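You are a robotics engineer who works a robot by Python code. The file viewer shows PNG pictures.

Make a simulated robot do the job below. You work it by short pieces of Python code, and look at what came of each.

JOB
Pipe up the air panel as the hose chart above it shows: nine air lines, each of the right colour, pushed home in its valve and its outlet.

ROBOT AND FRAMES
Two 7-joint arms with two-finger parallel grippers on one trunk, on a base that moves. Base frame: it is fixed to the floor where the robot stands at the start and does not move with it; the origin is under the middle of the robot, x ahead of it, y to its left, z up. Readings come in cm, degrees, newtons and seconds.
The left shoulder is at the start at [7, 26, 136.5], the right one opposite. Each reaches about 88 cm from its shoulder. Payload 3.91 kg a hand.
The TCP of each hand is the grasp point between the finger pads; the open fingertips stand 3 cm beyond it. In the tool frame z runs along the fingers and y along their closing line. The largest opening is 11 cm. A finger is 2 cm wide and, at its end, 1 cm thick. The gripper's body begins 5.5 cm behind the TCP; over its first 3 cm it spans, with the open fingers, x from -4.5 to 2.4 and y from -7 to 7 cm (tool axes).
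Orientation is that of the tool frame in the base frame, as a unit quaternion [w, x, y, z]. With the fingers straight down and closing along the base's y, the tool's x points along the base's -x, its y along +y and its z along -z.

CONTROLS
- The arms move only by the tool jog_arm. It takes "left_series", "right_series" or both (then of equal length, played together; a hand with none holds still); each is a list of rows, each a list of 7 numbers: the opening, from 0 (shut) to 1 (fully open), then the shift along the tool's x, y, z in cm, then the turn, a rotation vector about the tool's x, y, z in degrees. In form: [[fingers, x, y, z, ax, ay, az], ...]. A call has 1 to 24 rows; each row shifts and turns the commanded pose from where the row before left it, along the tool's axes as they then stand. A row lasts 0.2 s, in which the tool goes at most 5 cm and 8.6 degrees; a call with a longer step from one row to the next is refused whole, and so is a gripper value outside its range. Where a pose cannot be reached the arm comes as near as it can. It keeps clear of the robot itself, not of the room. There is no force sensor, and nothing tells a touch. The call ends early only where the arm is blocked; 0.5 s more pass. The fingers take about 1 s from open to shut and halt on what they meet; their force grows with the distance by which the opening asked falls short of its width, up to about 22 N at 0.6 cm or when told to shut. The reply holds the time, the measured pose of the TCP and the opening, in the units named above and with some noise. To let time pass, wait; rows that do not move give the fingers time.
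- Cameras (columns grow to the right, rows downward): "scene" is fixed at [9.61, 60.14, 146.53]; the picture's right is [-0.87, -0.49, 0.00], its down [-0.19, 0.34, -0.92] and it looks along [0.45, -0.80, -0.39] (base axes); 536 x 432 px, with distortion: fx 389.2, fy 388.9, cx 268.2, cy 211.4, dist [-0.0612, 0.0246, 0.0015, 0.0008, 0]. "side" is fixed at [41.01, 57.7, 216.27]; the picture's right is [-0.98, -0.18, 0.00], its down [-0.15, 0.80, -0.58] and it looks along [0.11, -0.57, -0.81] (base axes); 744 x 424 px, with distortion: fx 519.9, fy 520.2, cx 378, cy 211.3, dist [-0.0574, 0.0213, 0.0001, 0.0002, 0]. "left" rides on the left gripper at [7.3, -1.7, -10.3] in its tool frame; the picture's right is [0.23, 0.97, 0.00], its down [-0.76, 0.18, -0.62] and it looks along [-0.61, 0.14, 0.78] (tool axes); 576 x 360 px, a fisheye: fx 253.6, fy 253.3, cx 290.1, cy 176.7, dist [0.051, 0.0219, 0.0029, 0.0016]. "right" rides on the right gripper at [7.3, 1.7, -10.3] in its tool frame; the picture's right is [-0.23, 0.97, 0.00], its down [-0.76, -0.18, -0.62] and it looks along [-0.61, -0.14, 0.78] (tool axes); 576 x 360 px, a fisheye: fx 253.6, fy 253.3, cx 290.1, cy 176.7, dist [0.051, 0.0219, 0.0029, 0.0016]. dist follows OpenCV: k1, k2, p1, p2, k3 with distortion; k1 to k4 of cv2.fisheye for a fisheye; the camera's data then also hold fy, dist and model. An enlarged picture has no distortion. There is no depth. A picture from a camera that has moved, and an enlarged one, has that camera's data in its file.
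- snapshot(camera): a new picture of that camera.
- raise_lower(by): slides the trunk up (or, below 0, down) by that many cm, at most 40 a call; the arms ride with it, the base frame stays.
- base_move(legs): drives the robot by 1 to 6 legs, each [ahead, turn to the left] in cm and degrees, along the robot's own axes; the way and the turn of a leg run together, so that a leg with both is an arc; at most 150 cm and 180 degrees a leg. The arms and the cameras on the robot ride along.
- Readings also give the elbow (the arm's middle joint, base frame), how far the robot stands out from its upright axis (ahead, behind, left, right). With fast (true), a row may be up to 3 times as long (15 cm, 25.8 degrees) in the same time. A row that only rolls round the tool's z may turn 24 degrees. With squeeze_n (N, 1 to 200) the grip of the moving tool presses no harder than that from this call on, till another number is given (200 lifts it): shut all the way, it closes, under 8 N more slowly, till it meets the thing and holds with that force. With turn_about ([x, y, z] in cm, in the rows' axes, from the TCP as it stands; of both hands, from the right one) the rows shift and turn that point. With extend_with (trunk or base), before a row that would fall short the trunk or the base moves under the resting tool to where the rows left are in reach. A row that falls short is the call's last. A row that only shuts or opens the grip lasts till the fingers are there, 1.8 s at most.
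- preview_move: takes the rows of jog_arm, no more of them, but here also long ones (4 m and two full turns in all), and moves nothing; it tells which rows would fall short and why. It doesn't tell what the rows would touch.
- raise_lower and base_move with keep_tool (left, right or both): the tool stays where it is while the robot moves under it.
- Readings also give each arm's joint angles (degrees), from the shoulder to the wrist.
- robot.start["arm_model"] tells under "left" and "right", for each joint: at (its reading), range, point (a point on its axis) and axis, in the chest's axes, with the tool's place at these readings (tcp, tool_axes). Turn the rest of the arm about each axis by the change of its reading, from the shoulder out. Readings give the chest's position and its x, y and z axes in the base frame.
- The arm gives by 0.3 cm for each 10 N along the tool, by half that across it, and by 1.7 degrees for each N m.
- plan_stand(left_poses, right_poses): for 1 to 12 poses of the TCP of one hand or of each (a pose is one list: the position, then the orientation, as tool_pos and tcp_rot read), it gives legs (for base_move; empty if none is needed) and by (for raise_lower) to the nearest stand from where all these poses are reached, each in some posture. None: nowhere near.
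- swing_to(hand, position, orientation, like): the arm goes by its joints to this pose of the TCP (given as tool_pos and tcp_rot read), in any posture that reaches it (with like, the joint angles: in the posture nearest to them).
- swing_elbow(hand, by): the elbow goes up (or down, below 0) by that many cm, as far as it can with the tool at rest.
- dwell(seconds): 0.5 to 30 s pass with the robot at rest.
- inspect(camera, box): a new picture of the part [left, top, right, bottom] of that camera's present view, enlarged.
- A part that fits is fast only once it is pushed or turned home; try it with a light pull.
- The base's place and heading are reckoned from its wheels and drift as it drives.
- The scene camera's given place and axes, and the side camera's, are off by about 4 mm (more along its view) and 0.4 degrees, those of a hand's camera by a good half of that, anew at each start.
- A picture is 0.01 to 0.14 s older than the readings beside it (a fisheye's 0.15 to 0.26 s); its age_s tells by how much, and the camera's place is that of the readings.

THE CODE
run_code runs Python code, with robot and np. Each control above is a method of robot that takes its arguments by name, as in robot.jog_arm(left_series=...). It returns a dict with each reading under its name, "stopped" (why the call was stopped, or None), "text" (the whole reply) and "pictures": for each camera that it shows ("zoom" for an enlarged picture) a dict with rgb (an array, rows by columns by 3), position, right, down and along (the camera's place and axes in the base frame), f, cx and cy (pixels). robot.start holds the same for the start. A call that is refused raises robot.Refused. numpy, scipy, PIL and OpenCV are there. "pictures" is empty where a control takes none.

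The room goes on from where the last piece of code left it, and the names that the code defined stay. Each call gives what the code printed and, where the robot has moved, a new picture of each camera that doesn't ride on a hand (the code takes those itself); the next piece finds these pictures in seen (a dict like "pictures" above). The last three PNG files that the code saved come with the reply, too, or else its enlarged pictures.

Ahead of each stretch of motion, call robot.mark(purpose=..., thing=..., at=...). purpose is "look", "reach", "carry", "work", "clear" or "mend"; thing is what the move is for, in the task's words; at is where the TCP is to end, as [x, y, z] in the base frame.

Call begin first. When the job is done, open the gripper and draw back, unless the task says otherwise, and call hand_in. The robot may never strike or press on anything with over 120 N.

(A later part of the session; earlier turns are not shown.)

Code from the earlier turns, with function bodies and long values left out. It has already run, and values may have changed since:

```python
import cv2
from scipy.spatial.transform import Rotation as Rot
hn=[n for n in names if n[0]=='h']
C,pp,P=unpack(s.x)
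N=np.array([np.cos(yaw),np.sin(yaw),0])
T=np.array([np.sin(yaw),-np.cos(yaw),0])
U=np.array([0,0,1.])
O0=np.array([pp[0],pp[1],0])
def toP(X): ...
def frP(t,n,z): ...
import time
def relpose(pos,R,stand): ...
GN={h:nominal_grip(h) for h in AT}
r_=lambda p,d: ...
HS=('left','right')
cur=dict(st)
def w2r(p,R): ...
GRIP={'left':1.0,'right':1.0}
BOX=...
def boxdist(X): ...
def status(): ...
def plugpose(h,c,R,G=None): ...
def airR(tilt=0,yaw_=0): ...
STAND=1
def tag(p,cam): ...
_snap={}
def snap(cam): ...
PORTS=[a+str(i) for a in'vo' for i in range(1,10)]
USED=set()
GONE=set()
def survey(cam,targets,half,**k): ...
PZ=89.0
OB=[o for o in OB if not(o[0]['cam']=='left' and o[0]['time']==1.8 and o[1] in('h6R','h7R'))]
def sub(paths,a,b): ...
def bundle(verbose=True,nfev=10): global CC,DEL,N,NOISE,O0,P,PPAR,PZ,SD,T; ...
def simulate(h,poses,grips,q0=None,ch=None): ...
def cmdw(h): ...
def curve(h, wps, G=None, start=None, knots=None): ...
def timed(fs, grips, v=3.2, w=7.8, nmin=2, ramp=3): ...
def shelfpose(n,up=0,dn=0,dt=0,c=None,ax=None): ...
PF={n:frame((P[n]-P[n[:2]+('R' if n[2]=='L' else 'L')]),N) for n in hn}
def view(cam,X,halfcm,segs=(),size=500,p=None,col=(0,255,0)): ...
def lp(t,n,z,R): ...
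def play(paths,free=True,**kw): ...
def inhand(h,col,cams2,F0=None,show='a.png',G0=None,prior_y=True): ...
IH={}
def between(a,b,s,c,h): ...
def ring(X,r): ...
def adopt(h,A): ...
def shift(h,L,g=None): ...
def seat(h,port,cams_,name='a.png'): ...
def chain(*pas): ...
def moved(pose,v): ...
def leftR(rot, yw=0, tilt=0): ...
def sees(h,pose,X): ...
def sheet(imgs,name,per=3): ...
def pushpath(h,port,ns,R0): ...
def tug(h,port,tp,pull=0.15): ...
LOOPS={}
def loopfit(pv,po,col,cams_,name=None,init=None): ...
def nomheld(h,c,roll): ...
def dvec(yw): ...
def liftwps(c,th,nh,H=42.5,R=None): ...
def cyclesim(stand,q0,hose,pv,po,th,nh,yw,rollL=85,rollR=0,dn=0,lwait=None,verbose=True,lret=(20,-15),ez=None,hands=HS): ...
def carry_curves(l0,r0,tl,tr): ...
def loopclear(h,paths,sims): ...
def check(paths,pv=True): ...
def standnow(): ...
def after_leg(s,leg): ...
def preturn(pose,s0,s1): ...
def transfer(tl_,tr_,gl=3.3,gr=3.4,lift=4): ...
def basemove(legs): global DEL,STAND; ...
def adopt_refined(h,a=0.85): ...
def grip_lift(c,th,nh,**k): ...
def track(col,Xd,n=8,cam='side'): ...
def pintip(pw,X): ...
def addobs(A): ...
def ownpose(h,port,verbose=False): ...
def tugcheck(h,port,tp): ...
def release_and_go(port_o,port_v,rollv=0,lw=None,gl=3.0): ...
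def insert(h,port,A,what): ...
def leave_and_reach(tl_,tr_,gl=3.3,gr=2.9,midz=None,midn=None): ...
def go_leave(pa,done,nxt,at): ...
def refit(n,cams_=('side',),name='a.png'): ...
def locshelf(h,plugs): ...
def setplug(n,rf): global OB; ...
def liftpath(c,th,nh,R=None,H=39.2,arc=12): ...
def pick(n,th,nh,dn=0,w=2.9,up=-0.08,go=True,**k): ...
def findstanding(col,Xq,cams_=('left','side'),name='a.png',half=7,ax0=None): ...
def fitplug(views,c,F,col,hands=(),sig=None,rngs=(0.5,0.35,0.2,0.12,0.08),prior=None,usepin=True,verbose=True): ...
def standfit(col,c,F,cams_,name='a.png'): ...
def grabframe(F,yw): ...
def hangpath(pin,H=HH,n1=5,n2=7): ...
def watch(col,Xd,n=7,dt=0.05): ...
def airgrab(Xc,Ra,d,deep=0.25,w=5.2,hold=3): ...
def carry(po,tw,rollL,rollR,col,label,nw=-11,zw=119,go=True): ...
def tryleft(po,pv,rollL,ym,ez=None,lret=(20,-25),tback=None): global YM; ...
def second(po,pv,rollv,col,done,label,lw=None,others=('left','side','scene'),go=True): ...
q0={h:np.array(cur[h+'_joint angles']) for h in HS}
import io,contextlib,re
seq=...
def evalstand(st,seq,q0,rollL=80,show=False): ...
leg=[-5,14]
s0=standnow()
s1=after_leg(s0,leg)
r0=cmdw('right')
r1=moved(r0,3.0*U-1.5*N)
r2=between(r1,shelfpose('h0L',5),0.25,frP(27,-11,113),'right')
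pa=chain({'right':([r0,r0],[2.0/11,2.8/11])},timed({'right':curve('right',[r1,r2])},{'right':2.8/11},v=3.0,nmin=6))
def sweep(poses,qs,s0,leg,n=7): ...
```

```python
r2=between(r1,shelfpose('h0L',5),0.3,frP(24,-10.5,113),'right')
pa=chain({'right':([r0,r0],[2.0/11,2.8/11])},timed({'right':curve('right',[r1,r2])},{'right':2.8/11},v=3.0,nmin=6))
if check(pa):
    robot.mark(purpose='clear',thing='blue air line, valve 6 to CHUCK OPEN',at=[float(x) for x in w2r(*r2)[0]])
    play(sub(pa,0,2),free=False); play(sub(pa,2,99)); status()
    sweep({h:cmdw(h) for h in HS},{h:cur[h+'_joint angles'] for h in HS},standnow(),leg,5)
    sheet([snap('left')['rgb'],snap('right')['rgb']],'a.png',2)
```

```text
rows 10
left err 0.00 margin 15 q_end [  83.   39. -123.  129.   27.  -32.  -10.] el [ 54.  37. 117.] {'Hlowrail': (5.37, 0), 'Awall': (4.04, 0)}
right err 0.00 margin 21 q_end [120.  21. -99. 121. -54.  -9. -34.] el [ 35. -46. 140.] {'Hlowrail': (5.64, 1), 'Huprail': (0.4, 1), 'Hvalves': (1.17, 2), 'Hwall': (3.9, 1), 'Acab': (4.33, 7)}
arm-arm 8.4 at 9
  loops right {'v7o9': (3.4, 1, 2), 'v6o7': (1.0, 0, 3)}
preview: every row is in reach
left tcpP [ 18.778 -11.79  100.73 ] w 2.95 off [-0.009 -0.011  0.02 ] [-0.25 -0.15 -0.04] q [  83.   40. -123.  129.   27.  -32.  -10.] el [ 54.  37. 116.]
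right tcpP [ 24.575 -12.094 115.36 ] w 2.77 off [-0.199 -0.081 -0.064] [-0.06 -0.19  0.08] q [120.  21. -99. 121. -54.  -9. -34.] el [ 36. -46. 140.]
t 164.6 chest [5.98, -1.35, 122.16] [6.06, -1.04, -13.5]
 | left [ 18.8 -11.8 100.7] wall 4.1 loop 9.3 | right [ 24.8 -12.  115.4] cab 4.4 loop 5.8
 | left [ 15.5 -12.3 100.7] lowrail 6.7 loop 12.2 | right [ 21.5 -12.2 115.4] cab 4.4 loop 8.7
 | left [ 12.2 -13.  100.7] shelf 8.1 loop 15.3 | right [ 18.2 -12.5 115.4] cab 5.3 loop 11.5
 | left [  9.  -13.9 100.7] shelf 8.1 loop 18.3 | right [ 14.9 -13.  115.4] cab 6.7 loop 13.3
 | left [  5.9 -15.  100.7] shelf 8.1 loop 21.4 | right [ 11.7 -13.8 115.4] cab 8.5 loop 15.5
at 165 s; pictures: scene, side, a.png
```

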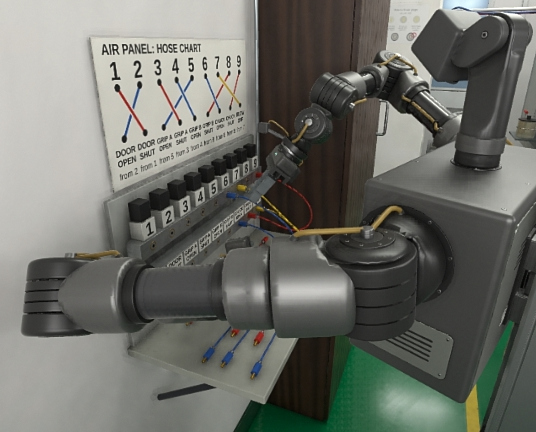

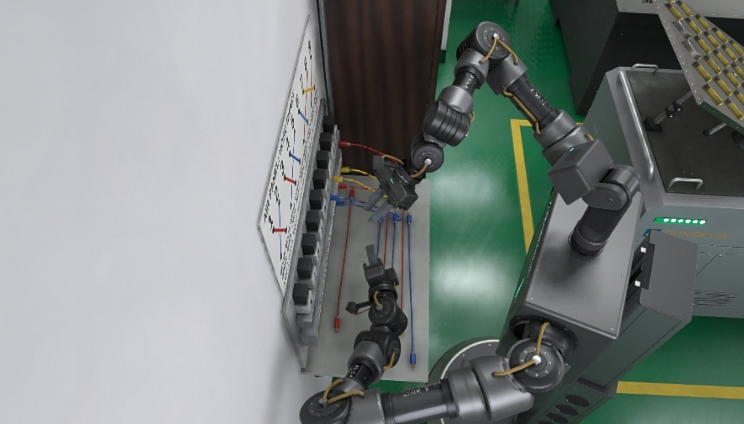

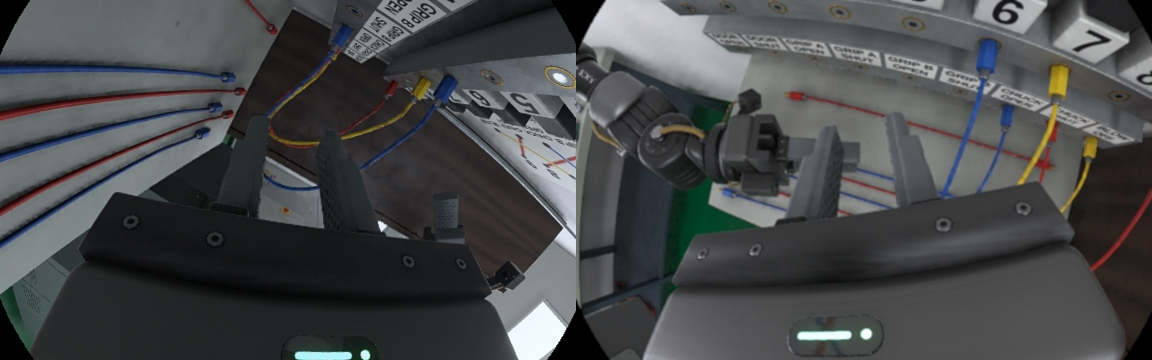

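```python
pr,Rr=relpose(*cmdw('right'),standnow()); s1=after_leg(standnow(),leg); Rb=Rot.from_euler('z',s1[2],degrees=True).as_matrix()
robot.mark(purpose='reach',thing='red air line for valve 8',at=[float(x) for x in Rb@pr+[s1[0],s1[1],s1[3]]])
basemove([leg]); status()
for h in HS:
    survey(h,[P[n] for n in PORTS if n not in USED]+[P[n] for n in hn if n[:2] not in GONE],45,verbose=False)
print([(o[0]['cam'],o[1]) for o in OB if o[0].get('stand')==STAND and o[0]['cam'] in HS])
bad=bundle()
for h in HS: adopt_refined(h)
status(); sheet([snap('left')['rgb'],snap('right')['rgb']],'a.png',2)
```

```text
None
left tcpP [  5.937 -14.915 100.7  ] w 2.95 off [ 0.024  0.08  -0.059] [-0.    0.04 -0.03] q [  83.   40. -123.  129.   27.  -32.  -10.] el [ 38.  48. 116.]
right tcpP [ 11.529 -13.774 115.41 ] w 2.77 off [ 0.06  -0.029  0.087] [-0.06  0.05 -0.05] q [120.  21. -99. 121. -54.  -9. -34.] el [ 40. -37. 140.]
t 166.5 chest [1.06, -0.81, 122.06] [0.85, -0.83, 0.9]
[('left', 'v2'), ('left', 'v3'), ('left', 'o2'), ('left', 'v4'), ('left', 'v5'), ('left', 'v8'), ('left', 'o6'), ('left', 'o4'), ('left', 'o5'), ('left', 'h0R'), ('left', 'h3R'), ('left', 'h4R'), ('left', 'h5R'), ('left', 'h6R'), ('left', 'h4L'), ('left', 'h7R'), ('left', 'h6L'), ('right', 'v3'), ('right', 'v4'), ('right', 'v5'), ('right', 'o6'), ('right', 'o1'), ('right', 'o2'), ('right', 'o3'), ('right', 'o4'), ('right', 'o5'), ('right', 'h0R'), ('right', 'h3L'), ('right', 'h4L'), ('right', 'h6L')]
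outliers []
it 4 median 0.34 panel [ 63.692  11.891   0.119   6.195 110.067  99.072] 6.83 PZ 88.737 sd [0.044 0.043 0.001 0.002 0.017 0.017 0.017] DEL [-0.053 -0.215 -0.25 ]
left tcpP [  5.982 -14.9   100.7  ] w 2.95 off [ 0.079  0.08  -0.099] [ 0.    0.04 -0.06] q [  83.   40. -123.  129.   27.  -32.  -10.] el [ 38.  48. 116.]
right tcpP [ 11.576 -13.761 115.41 ] w 2.77 off [0.069 0.012 0.039] [-0.07  0.09 -0.14] q [120.  21. -99. 121. -54.  -9. -34.] el [ 40. -37. 140.]
t 166.5 chest [1.06, -0.81, 122.06] [0.85, -0.83, 0.9]
at 167 s; pictures: scene, side, a.png
```

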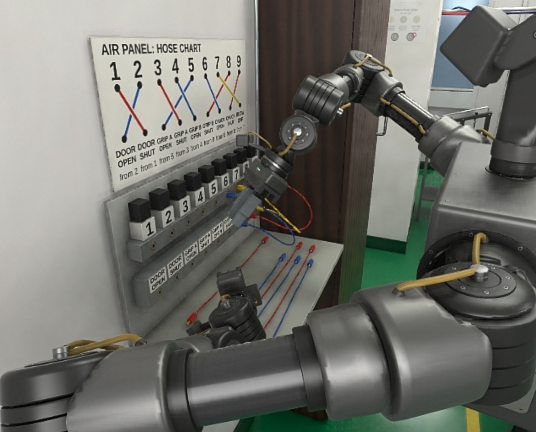

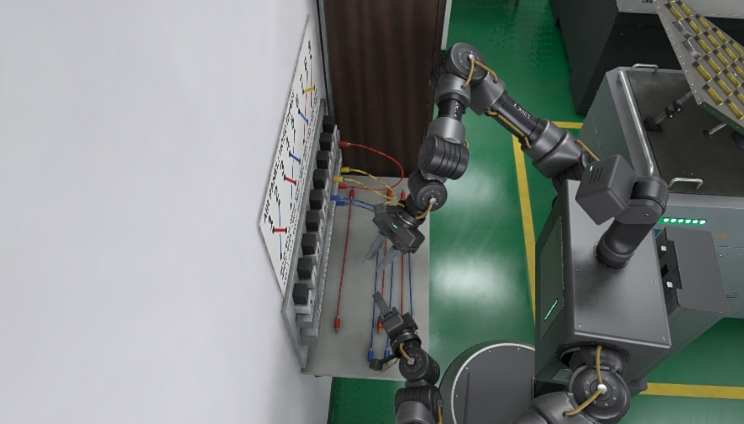

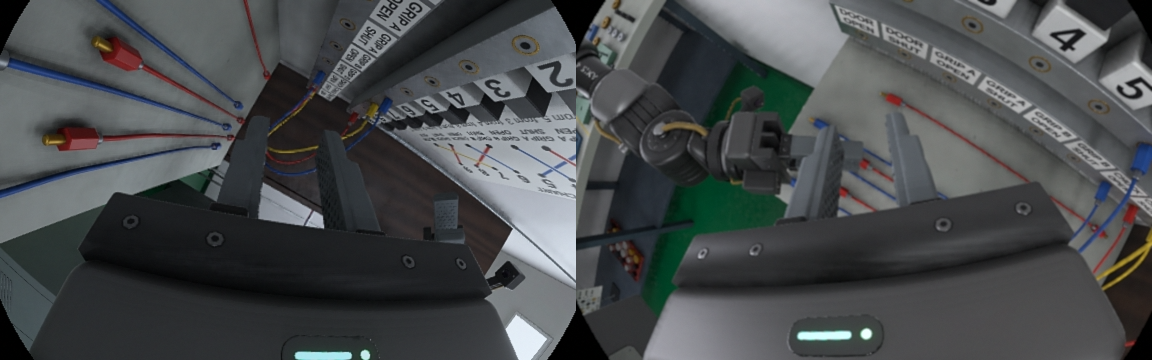

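```python
print(toP(P['h0L']),toP(P['h3L']),toP(P['h3R']),toP(O0+PF['h0L'][:,0]))
rf=refit('h0L',('side','right','scene'))
dn=-3.3; WG=8.8
def gpose(n,up,dn): return plugpose('right',P[n]+up*U+dn*N,r_(-T,-U))
tl_=lp(-5,-12,96,airR(-20)); hov=gpose('h0L',5,dn-1.0)
f0=curve('left',[tl_]); fr=curve('right',[between(cmdw('right'),hov,0.75,frP(8.5,-10.5,103),'right'),hov])
pa=timed({'left':lambda s:f0(1-(1-s)**1.3),'right':fr},{'left':[(0,GRIP['left']),(1,3.3/11)],'right':[(0,GRIP['right']),(0.8,WG/11),(1,WG/11)]},v=3.4)
check(pa)
pb=timed({'right':curve('right',[gpose('h0L',1.8,dn),gpose('h0L',-0.08,dn)],start=hov,knots=[0,0.55,1])},{'right':WG/11},v=1.5,nmin=5)
check(chain(pa,pb),pv=False)
```

```text
[ 6.136 -3.013 88.737] [ -2.16  -12.386  88.737] [ 40.388 -12.2    88.737] [-1.    -0.001  0.   ]
fit n [90, 89, 80] med 0.13 sd [0.016 0.017 0.01 ] [0.6 0.2 0.1] shifts [[0.0, 0.0], [0.02, -0.06], [-0.0, -0.01]] dil [[-0.012, -0.013], [-0.011, -0.017], [-0.017, -0.015]]
h0L moved [-0.01  0.03  0.  ] now [ 6.13 -2.99 88.74] yaw -2.8
rows 14
left err 0.00 margin 15 q_end [  99.   52. -131.  110.    0.   23.   70.] el [ 33.  54. 124.] {}
right err 0.00 margin 23 q_end [  94.   14. -110.   84.  -33.   21. -107.] el [ 46. -33. 124.] {'Hshelf': (5.13, 13), 'Hlowrail': (1.31, 13), 'Huprail': (1.41, 13), 'Hvalves': (1.91, 13), 'Hwall': (4.81, 13), 'Alowrail': (4.24, 13), 'Auprail': (1.71, 13), 'Avalves': (2.22, 13), 'Awall': (5.21, 13), 'Acab': (5.64, 5)}
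arm-arm 8.1 at 0
preview: every row is in reach
rows 21
left err 0.00 margin 15 q_end [  99.   52. -131.  110.    0.   23.   70.] el [ 33.  54. 124.] {}
right err 0.00 margin 23 q_end [  89.   12. -112.   77.  -31.   22. -111.] el [ 46. -31. 120.] {'Hshelf': (0.05, 20), 'Hlowrail': (0.31, 17), 'Huprail': (0.52, 17), 'Hvalves': (1.73, 15), 'Hwall': (3.81, 17), 'Alowrail': (0.89, 20), 'Auprail': (0.82, 17), 'Avalves': (2.03, 15), 'Awall': (4.21, 17), 'Acab': (5.64, 5)}
arm-arm 8.1 at 0
  loops right {'v6o7': (1.1, 20, 4)}
at 167 s; pictures: scene, side, a.png
```

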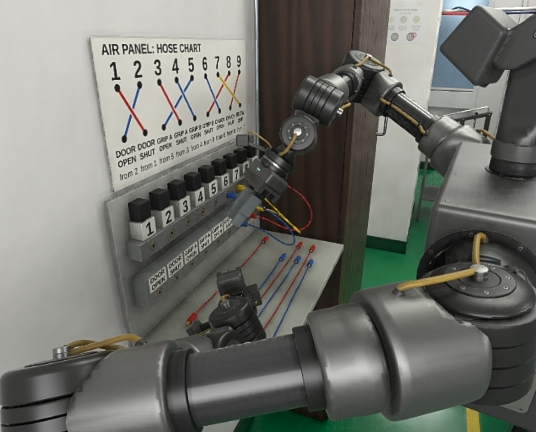

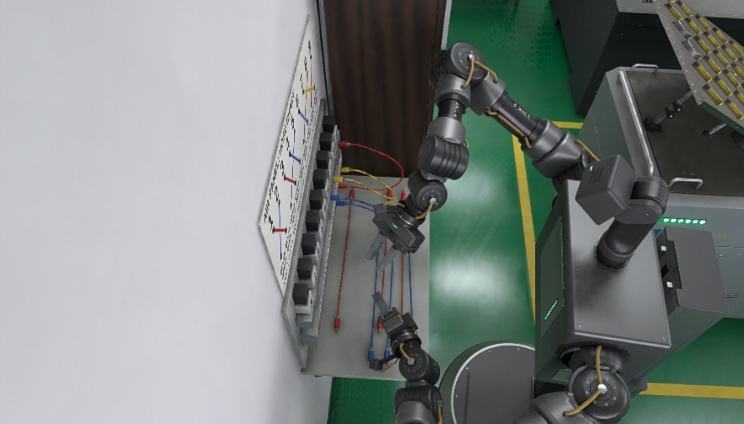

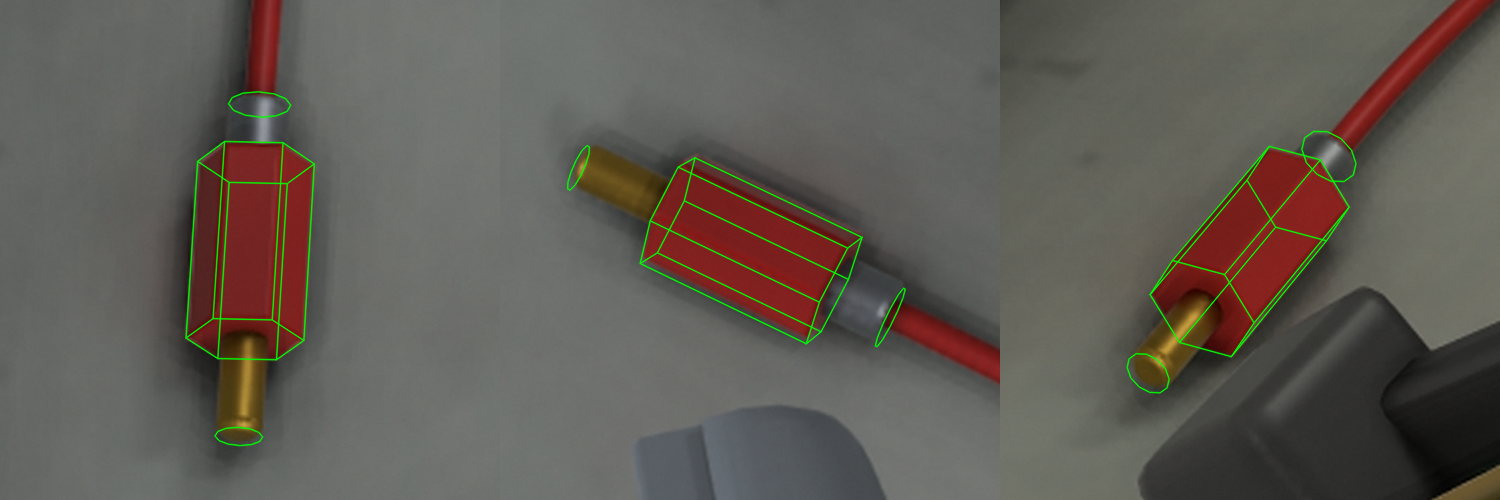

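```python
setplug('h0L',rf)
yw_=np.radians(3); pd=-T*np.cos(yw_)+N*np.sin(yw_); Rgath=r_(pd,-U)
def gpose(n,up,dn,dt=0): return plugpose('right',P[n]+up*U+dn*N+dt*T,Rgath)
WG=8.9; dn=-3.3
hov=gpose('h0L',5,dn-0.8)
fr=curve('right',[between(cmdw('right'),hov,0.75,frP(8.5,-10.5,103),'right'),hov])
pa=timed({'left':lambda s:f0(1-(1-s)**1.3),'right':fr},{'left':[(0,GRIP['left']),(1,3.3/11)],'right':[(0,GRIP['right']),(0.8,WG/11),(1,WG/11)]},v=3.4)
pb=timed({'right':curve('right',[gpose('h0L',1.8,dn),gpose('h0L',-0.08,dn)],start=hov,knots=[0,0.55,1])},{'right':WG/11},v=1.5,nmin=5)
check(chain(pa,pb),pv=False)
g=gpose('h0L',-0.08,dn)
for s in(-1,1): print([toP(g[0]+g[1]@[x,s*y,3]).round(2).tolist() for x in(-1,1) for y in(WG/2,WG/2+1)])
if check(pa):
    robot.mark(purpose='reach',thing='red air line for valve 8',at=[float(x) for x in w2r(*g)[0]]); play(pa); status()
    rf=refit('h0L',('side','right','left')); locshelf('right',['h0L','h3L','h5L'])
    sheet([snap('left')['rgb'],snap('right')['rgb']],'b.png',2)
```

```text
rows 21
left err 0.00 margin 15 q_end [  99.   52. -131.  110.    0.   23.   70.] el [ 33.  54. 124.] {}
right err 0.00 margin 23 q_end [  89.   13. -112.   79.  -30.   19. -108.] el [ 46. -32. 120.] {'Hshelf': (0.05, 20), 'Hlowrail': (0.47, 17), 'Huprail': (1.21, 16), 'Hvalves': (2.3, 15), 'Hwall': (3.78, 17), 'Alowrail': (1.57, 20), 'Auprail': (1.52, 17), 'Avalves': (2.6, 15), 'Awall': (4.92, 20), 'Acab': (5.77, 5)}
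arm-arm 8.1 at 0
  loops right {'v6o7': (1.1, 20, 4)}
[[6.43, -10.66, 88.18], [6.38, -11.66, 88.18], [4.9, -10.58, 89.46], [4.85, -11.58, 89.46]]
[[6.9, -1.77, 88.18], [6.95, -0.77, 88.18], [5.37, -1.69, 89.46], [5.42, -0.69, 89.46]]
rows 14
left err 0.00 margin 15 q_end [  99.   52. -131.  110.    0.   23.   70.] el [ 33.  54. 124.] {}
right err 0.00 margin 23 q_end [  94.   15. -109.   85.  -33.   18. -104.] el [ 46. -33. 124.] {'Hshelf': (5.13, 13), 'Hlowrail': (1.18, 13), 'Huprail': (1.92, 13), 'Hvalves': (2.41, 13), 'Hwall': (4.58, 13), 'Alowrail': (4.62, 13), 'Auprail': (2.22, 13), 'Avalves': (2.71, 13), 'Awall': (5.72, 13), 'Acab': (5.77, 5)}
arm-arm 8.1 at 0
preview: every row is in reach
left tcpP [ -7.052 -12.022  97.3  ] w 3.27 off [ 0.005 -0.05  -0.054] [ 0.11  0.04 -0.13] q [  94.   54. -123.  110.   -6.   23.   68.] el [ 32.  55. 122.]
right tcpP [ 7.807 -7.186 96.27 ] w 9.41 off [-0.014 -0.077  0.051] [ 0.25  0.01 -0.17] q [  94.   15. -109.   85.  -33.   18. -104.] el [ 46. -33. 124.]
t 170.3 chest [0.95, -0.71, 121.88] [0.85, -0.83, 0.9]
fit n [88, 92, 62] med 0.22 sd [0.02  0.021 0.01 ] [0.7 0.1 0.1] shifts [[-0.01, 0.0], [-0.01, -0.03], [-0.03, 0.08]] dil [[-0.011, -0.012], [-0.011, -0.014], [-0.013, -0.019]]
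h0L moved [-0.   -0.01 -0.  ] now [ 6.13 -3.   88.74] yaw -2.5
right ['h0L', 'h3L', 'h5L', 'o2'] res 2.4 tool-cmd [-0.03 -0.06  0.04] sd [0.031 0.023 0.027]
at 170 s; pictures: scene, side, a.png, b.png
```

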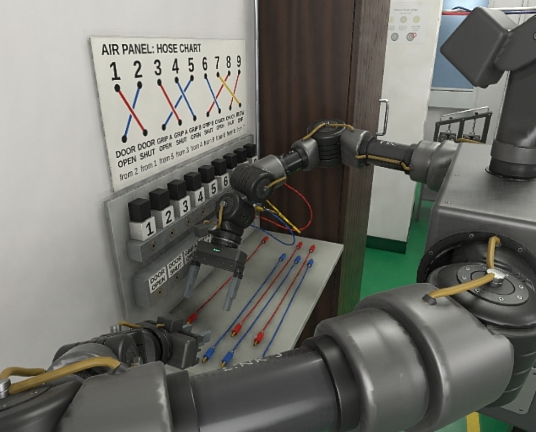

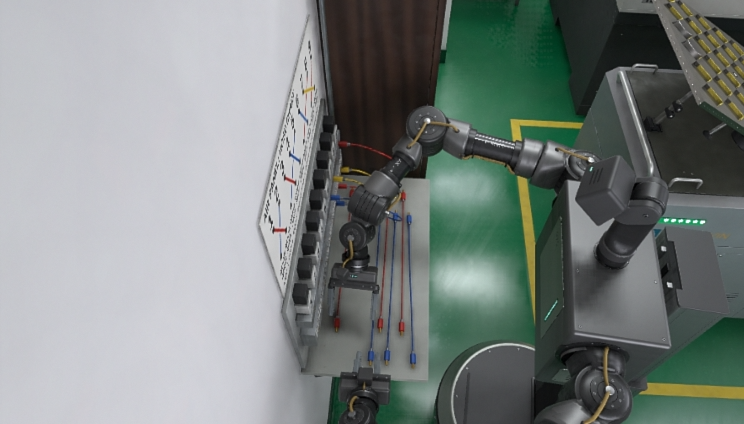

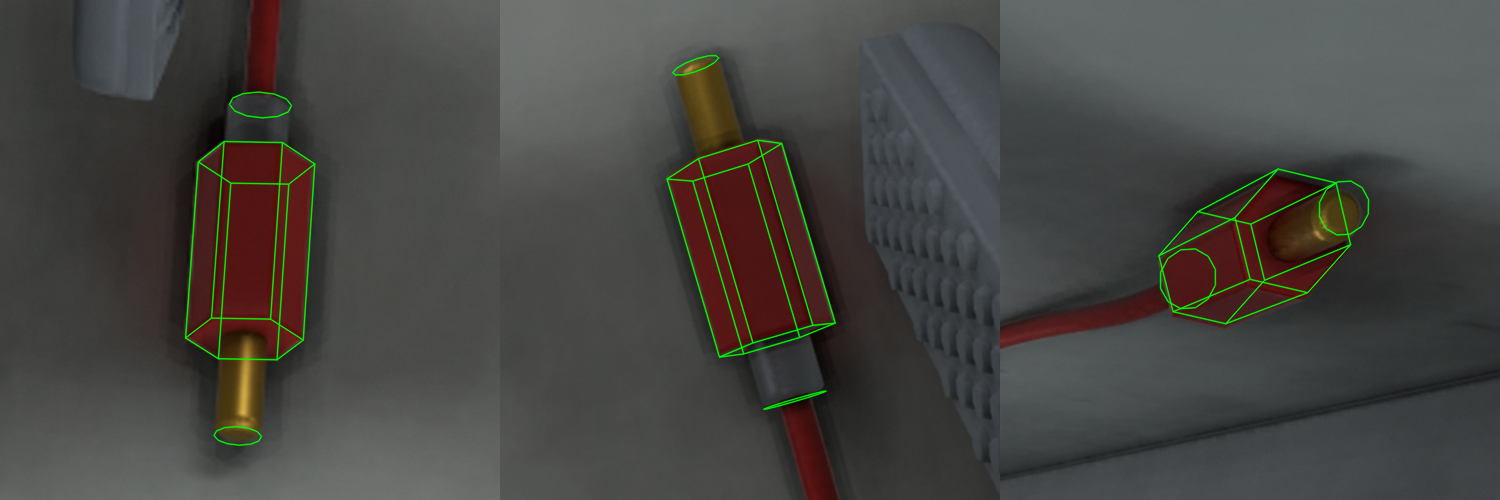

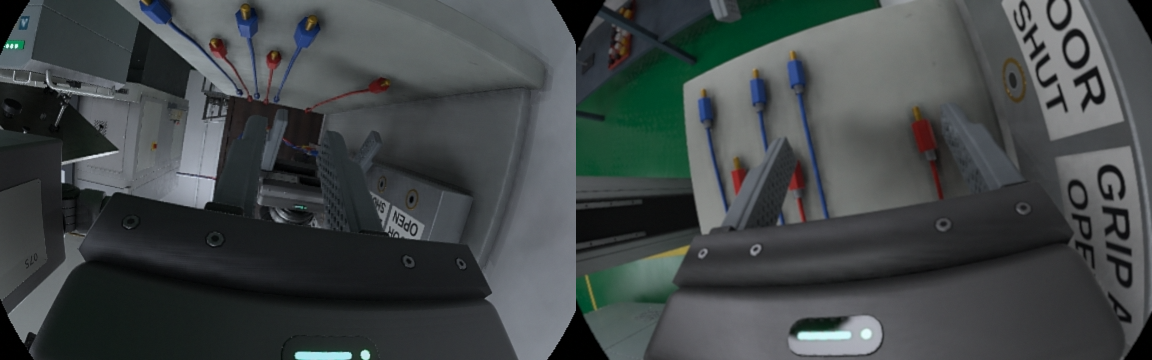

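```python
setplug('h0L',rf); _snap.clear()
r=robot.snapshot(camera='side'); print(r.get('right_width'), GRIP['right']*11)
p,R=cmdw('right'); w=r.get('right_width') or cur['right_width']
def boxwire(lo,hi):
    c=[p+R@np.array([x,y,z]) for x in(lo[0],hi[0]) for y in(lo[1],hi[1]) for z in(lo[2],hi[2])]
    return [(c[i],c[j]) for i in range(8) for j in range(i) if bin(i^j).count('1')==1]
sg=boxwire([-2.4,-5.6,-11],[2.4,5.6,-5.5])+boxwire([-1.3,w/2,-5.5],[1.3,w/2+1.5,0])+[(frP(-3,0,z),frP(20,0,z)) for z in(97.5,104.2,108.4,112)]
X=frP(11,-2,101)
sheet([view('side',X,9,sg),view('scene',X,9,sg),view('side',X,9,[])],'a.png',3)
```

```text
None 8.9
at 170 s; pictures: a.png
```

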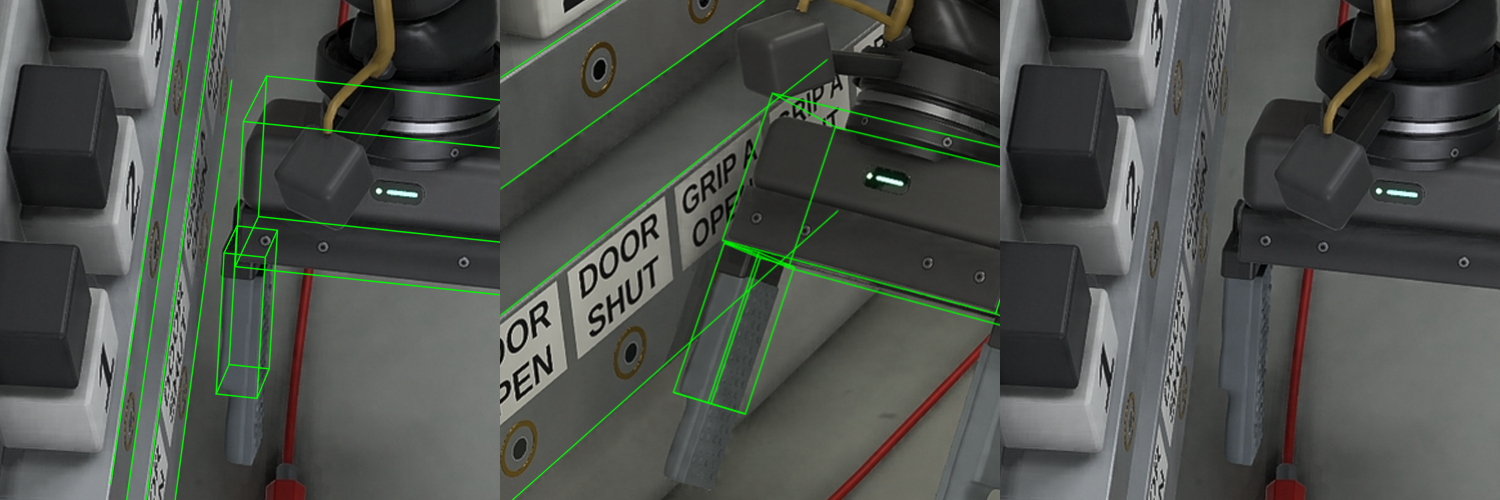

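```python
dn=-3.22; g=gpose('h0L',-0.08,dn,-0.12)
pb=timed({'right':curve('right',[gpose('h0L',1.8,dn-0.12,-0.12),g],knots=[0,0.55,1])},{'right':8.5/11},v=1.5,nmin=6)
pb=chain(pb,{'right':([g,g],[1.7/11,0])})
if check(pb):
    play(pb,free=False); status(); GONE.add('h0')
    IH['right']=inhand('right','r',['side','left'])
```

```text
rows 9
left err 0.00 margin 24 q_end [  95.   54. -123.  110.   -6.   23.   68.] el [ 32.  55. 122.] {}
right err 0.00 margin 35 q_end [  89.   12. -111.   79.  -31.   19. -108.] el [ 46. -32. 120.] {'Hshelf': (0.05, 6), 'Hlowrail': (0.69, 3), 'Huprail': (1.24, 3), 'Hvalves': (2.41, 1), 'Hwall': (3.91, 6), 'Alowrail': (1.51, 8), 'Auprail': (1.54, 3), 'Avalves': (2.71, 1), 'Awall': (4.85, 8)}
arm-arm 9.2 at 0
  loops right {'v6o7': (1.1, 6, 4)}
preview: every row is in reach
left tcpP [ -7.053 -12.032  97.3  ] w 3.27 off [ 0.004 -0.06  -0.054] [ 0.11  0.04 -0.13] q [  94.   54. -123.  110.   -6.   23.   68.] el [ 32.  55. 122.]
right tcpP [ 7.779 -6.437 91.14 ] w 1.38 off [ 0.077 -0.228  0.023] [-0.2  -0.07  0.12] q [  89.   12. -111.   79.  -31.   18. -108.] el [ 46. -32. 120.]
t 173.1 chest [0.94, -0.71, 121.89] [0.85, -0.83, 0.9]
fit n [43, 64, 37] med 0.24 sd [0.011 0.018 0.058] [1.  0.3 0.2] shifts [[-0.0, 0.0], [-0.36, 0.07], [0.36, 0.07]] dil [[-0.006, -0.015], [-0.012, -0.013], [-0.013, -0.002]]
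right in tool [-0.424 -0.434  2.614] axis [ 0.774 -0.013  0.633] a 39.3 yaw -0.7 roll 1.0
at 173 s; pictures: scene, side, a.png
```

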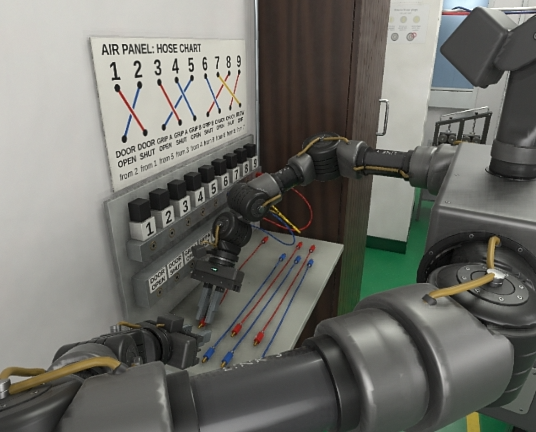

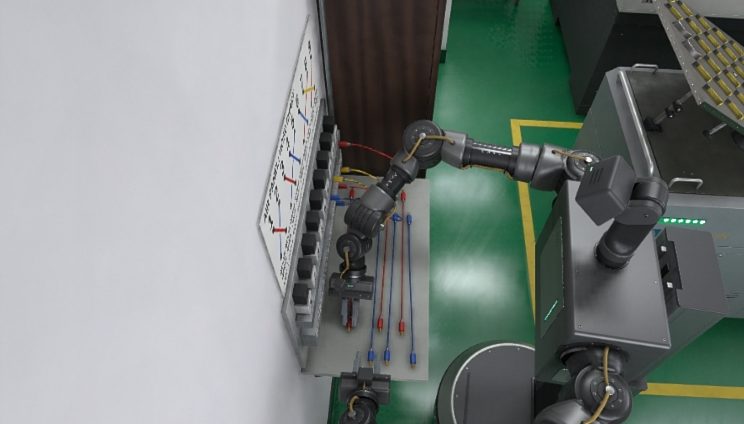

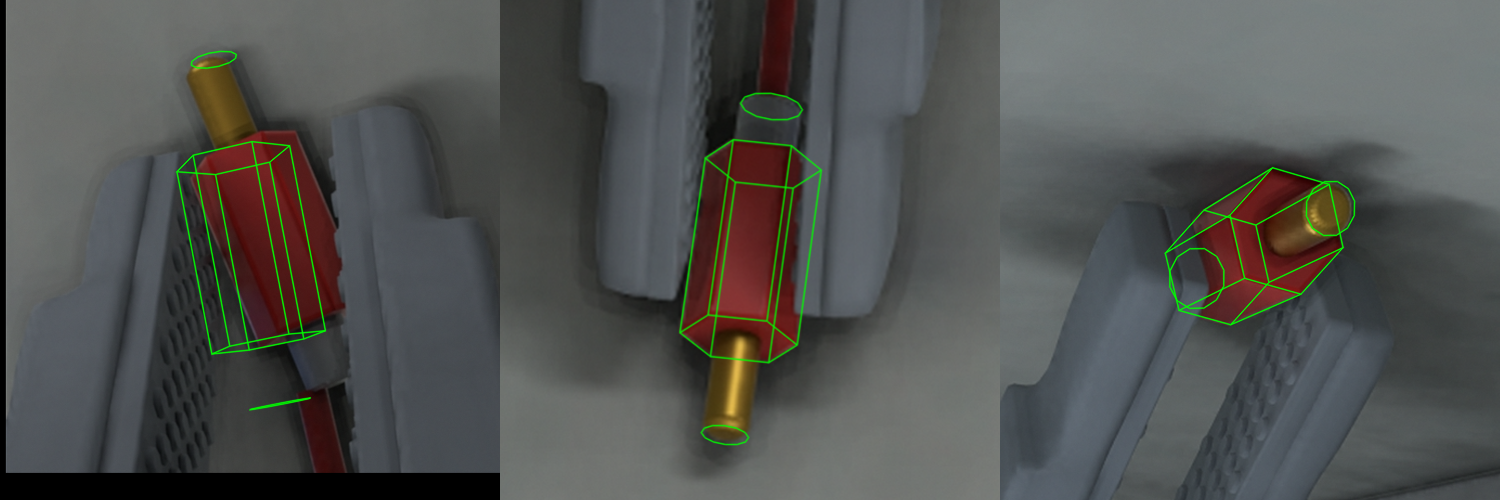

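```python
c0=cmdw('right')[0]+cmdw('right')[1]@GN['right'][0]; th,nh=11,-8.3
pa=timed({'right':liftpath(c0,th,nh)},{'right':0},v=3.6,nmin=18,ramp=2)
if check(pa):
    robot.mark(purpose='carry',thing='red air line for valve 8',at=[float(x) for x in w2r(*pa['right'][0][-1])[0]]); play(pa); status()
    Xq=frP(th+8.5,nh,PZ+1.8)
    sheet([view(c,Xq,8,[]) for c in('left','side','scene')],'a.png',3)
```

```text
rows 21
left err 0.00 margin 24 q_end [  94.   54. -123.  110.   -6.   23.   68.] el [ 32.  55. 122.] {}
right err 0.00 margin 27 q_end [ 127.   18. -100.   77.  -52.   51.  -96.] el [ 38. -35. 144.] {'Hshelf': (0.6, 0), 'Hlowrail': (0.75, 0), 'Huprail': (1.24, 1), 'Hvalves': (2.01, 2), 'Hwall': (4.25, 0), 'Alowrail': (1.68, 0), 'Auprail': (1.55, 1), 'Avalves': (2.31, 2), 'Awall': (4.89, 0)}
arm-arm 8.0 at 3
  loops right {'v6o7': (1.5, 0, 4)}
preview: every row is in reach
left tcpP [ -7.062 -12.02   97.29 ] w 3.27 off [-0.004 -0.042 -0.054] [ 0.09  0.03 -0.1 ] q [  94.   54. -123.  110.   -6.   23.   68.] el [ 32.  55. 122.]
right tcpP [ 12.617  -8.056 130.37 ] w 1.35 off [-0.057  0.163 -0.019] [-0.08 -0.05 -0.03] q [ 126.   18. -100.   77.  -52.   50.  -97.] el [ 39. -35. 144.]
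t 177.8 chest [0.92, -0.69, 122.3] [0.85, -0.83, 0.9]
at 179 s; pictures: scene, side, a.png
```

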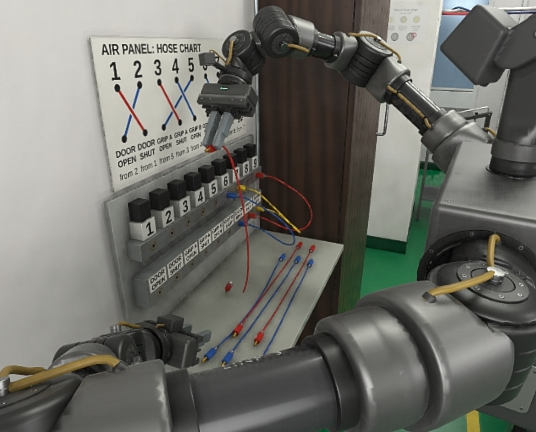

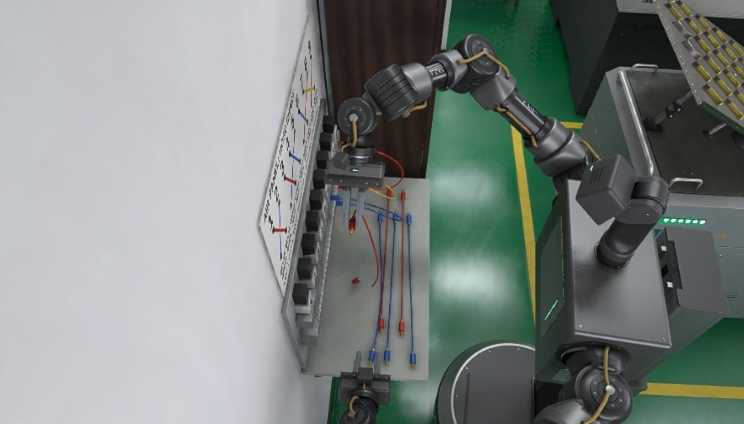

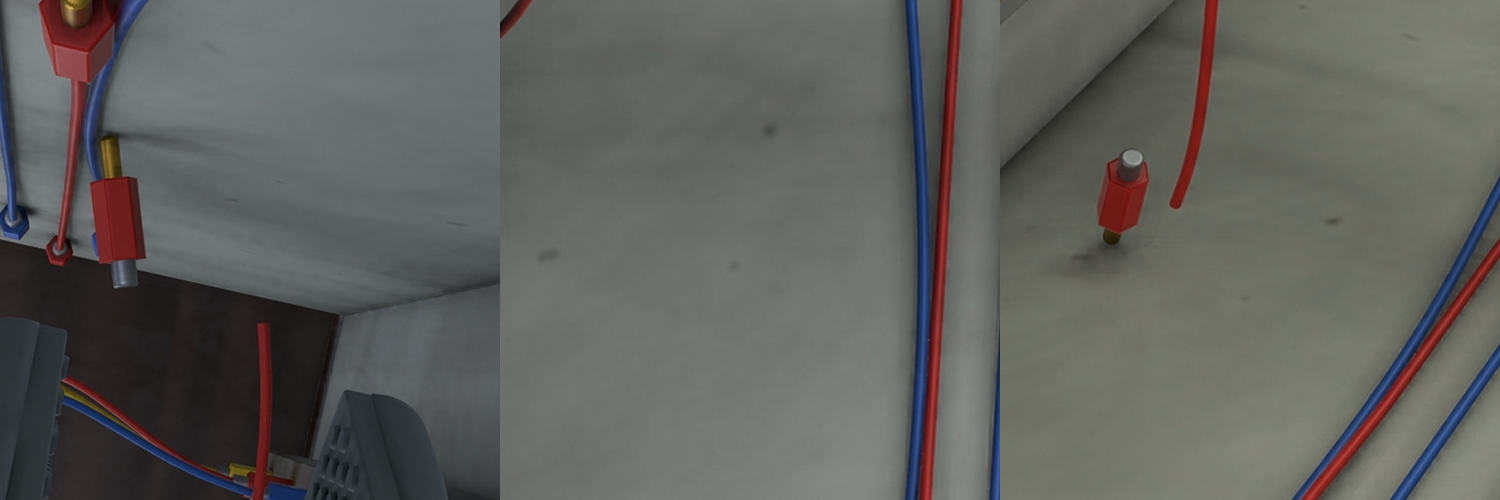

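```python
ims=[]
for i in range(3):
    _snap.clear(); ims+=[view(c,frP(16,-9,PZ+4),12,[]) for c in('left','side','scene')]
sheet(ims,'a.png',3); print(cur['time'] if 'time' in cur else cur.keys())
```

```text
177.8
at 183 s; pictures: a.png
```

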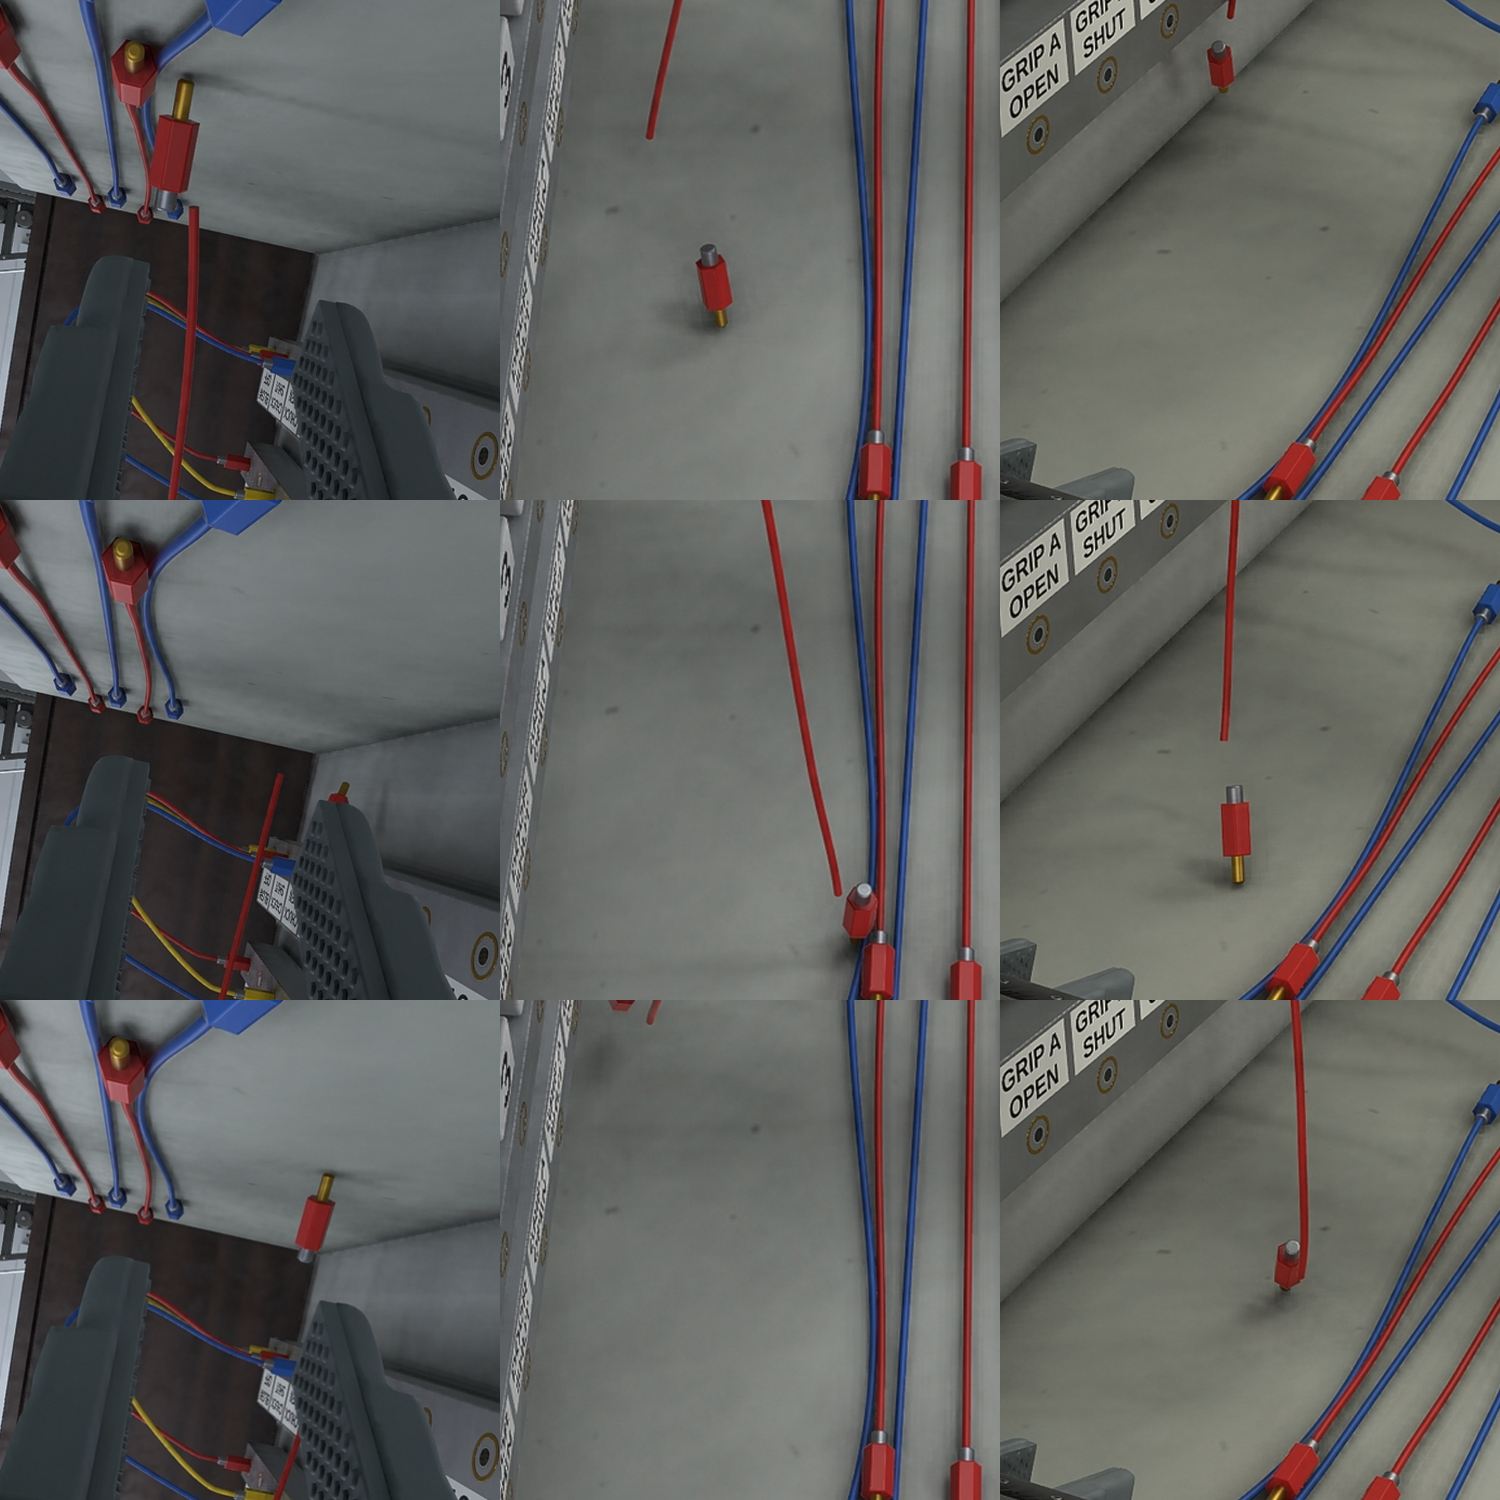

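```python
ps_=[]; t0=time.time()
for i in range(12):
    r=robot.snapshot(camera='scene'); ps_.append(tag(r['pictures']['scene'],'scene')); 
    if i==0: print(r.keys(), r['text'][:300])
    print(round(time.time()-t0,2),r.get('time'),r['pictures']['scene'].get('age_s'),end=' | ')
ims=[cv2.resize(p['rgb'][200:360,170:330],(400,400),interpolation=cv2.INTER_CUBIC) for p in ps_]
sheet(ims,'a.png',4)
```

```text
dict_keys(['stopped', 'text', 'taken', 'pictures']) taken
10.6 None 0.036 | 12.84 None 0.08 | 14.95 None 0.056 | 18.19 None 0.043 | 21.01 None 0.076 | 23.89 None 0.063 | 26.38 None 0.04 | 28.56 None 0.083 | 30.57 None 0.06 | 32.87 None 0.047 | 34.87 None 0.08 | 36.56 None 0.057 |
at 187 s; pictures: none, as the robot has not moved
```

```python
from PIL import Image
Image.fromarray(np.vstack([np.hstack(ims[i*4:i*4+4]) for i in range(3)])).save('a.png')
```

```text
at 187 s; pictures: a.png
```

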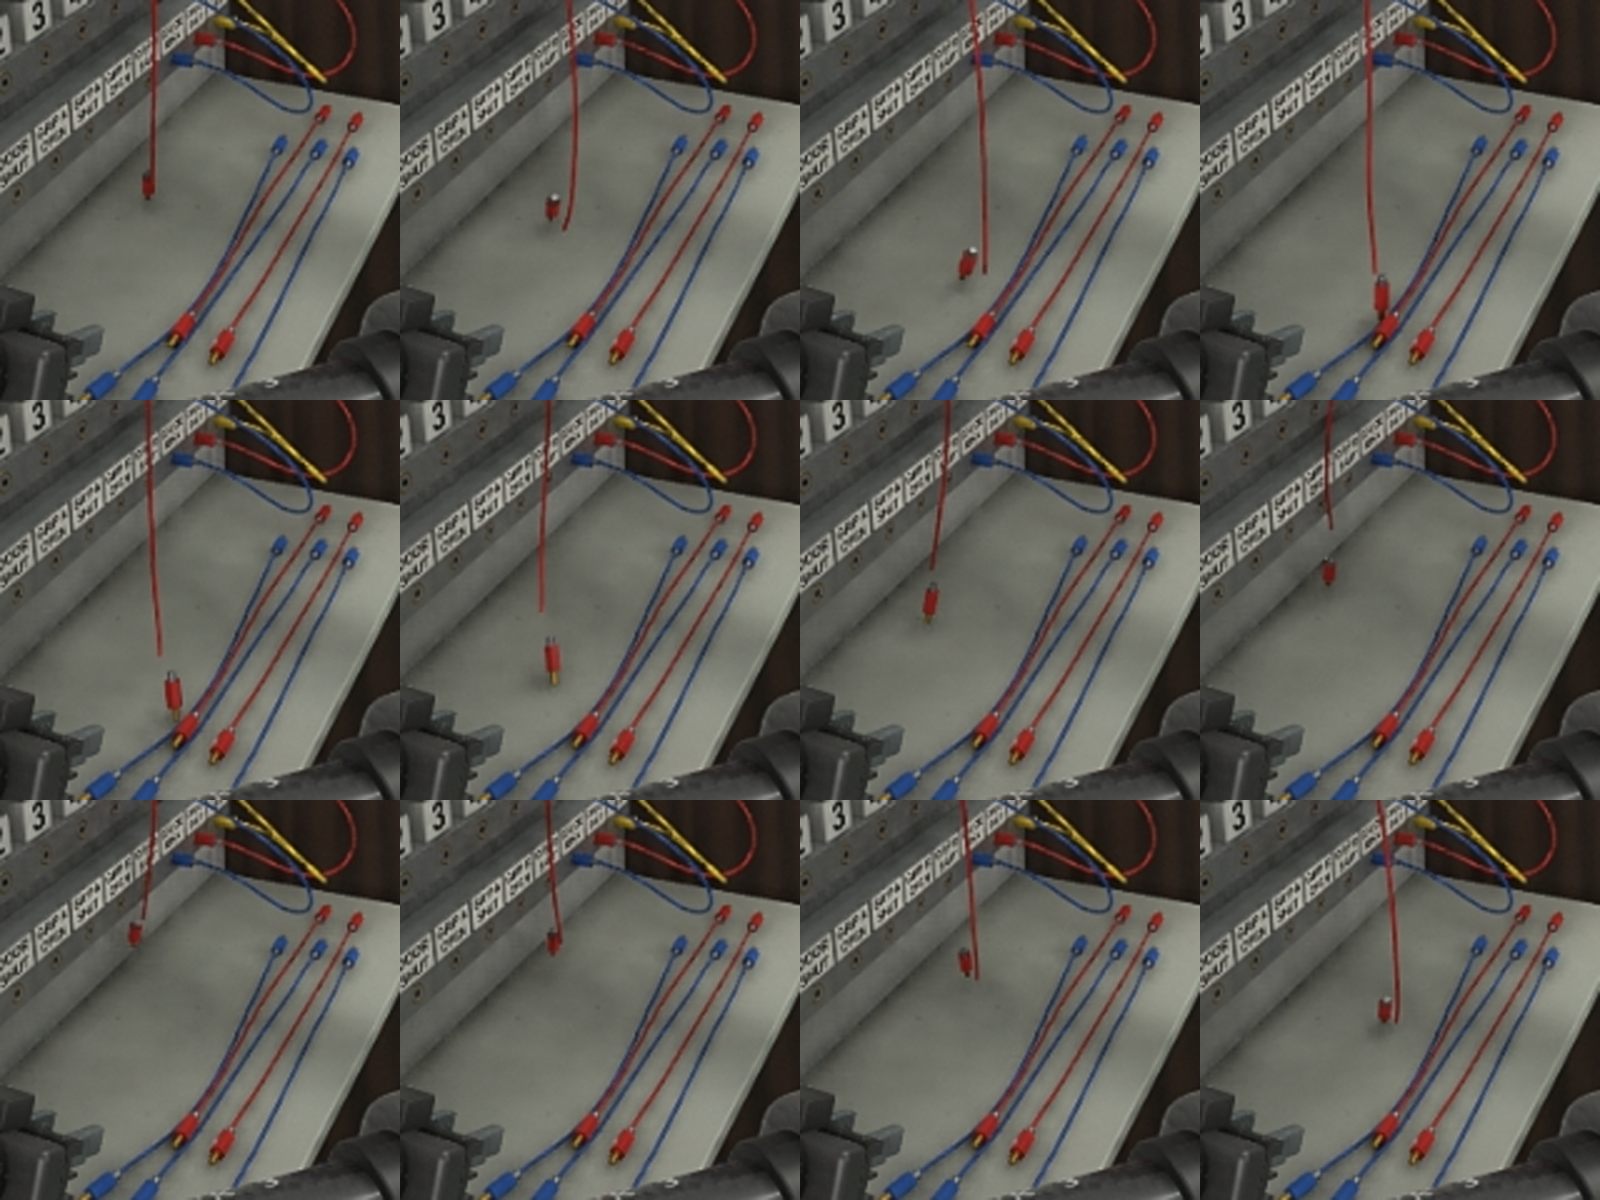

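```python
r0=cmdw('right'); tg=moved(r0,-3.6*U+0.8*N)
pa={'right':([moved(r0,(tg[0]-r0[0])*s) for s in np.linspace(0,1,7)[1:]]+[tg]*2,[0]*8)}
robot.mark(purpose='mend',thing='still the swinging plug of the red air line',at=[float(x) for x in w2r(*tg)[0]]); play(pa); status()
ims=[]
for i in range(2):
    _snap.clear(); ims+=[view(c,frP(16,-9,PZ+4),14,[]) for c in('left','side','scene')]
sheet(ims,'a.png',3)
```

```text
left tcpP [ -7.052 -12.022  97.3  ] w 3.27 off [ 0.005 -0.036 -0.038] [ 0.07  0.03 -0.08] q [  94.   54. -123.  110.   -6.   23.   68.] el [ 32.  55. 122.]
right tcpP [ 12.759  -7.398 126.87 ] w 1.35 off [0.06  0.015 0.057] [-0.05 -0.03 -0.02] q [ 123.   18. -100.   79.  -50.   46.  -97.] el [ 39. -35. 142.]
t 188.9 chest [0.92, -0.7, 122.3] [0.85, -0.83, 0.9]
at 190 s; pictures: scene, side, a.png
```

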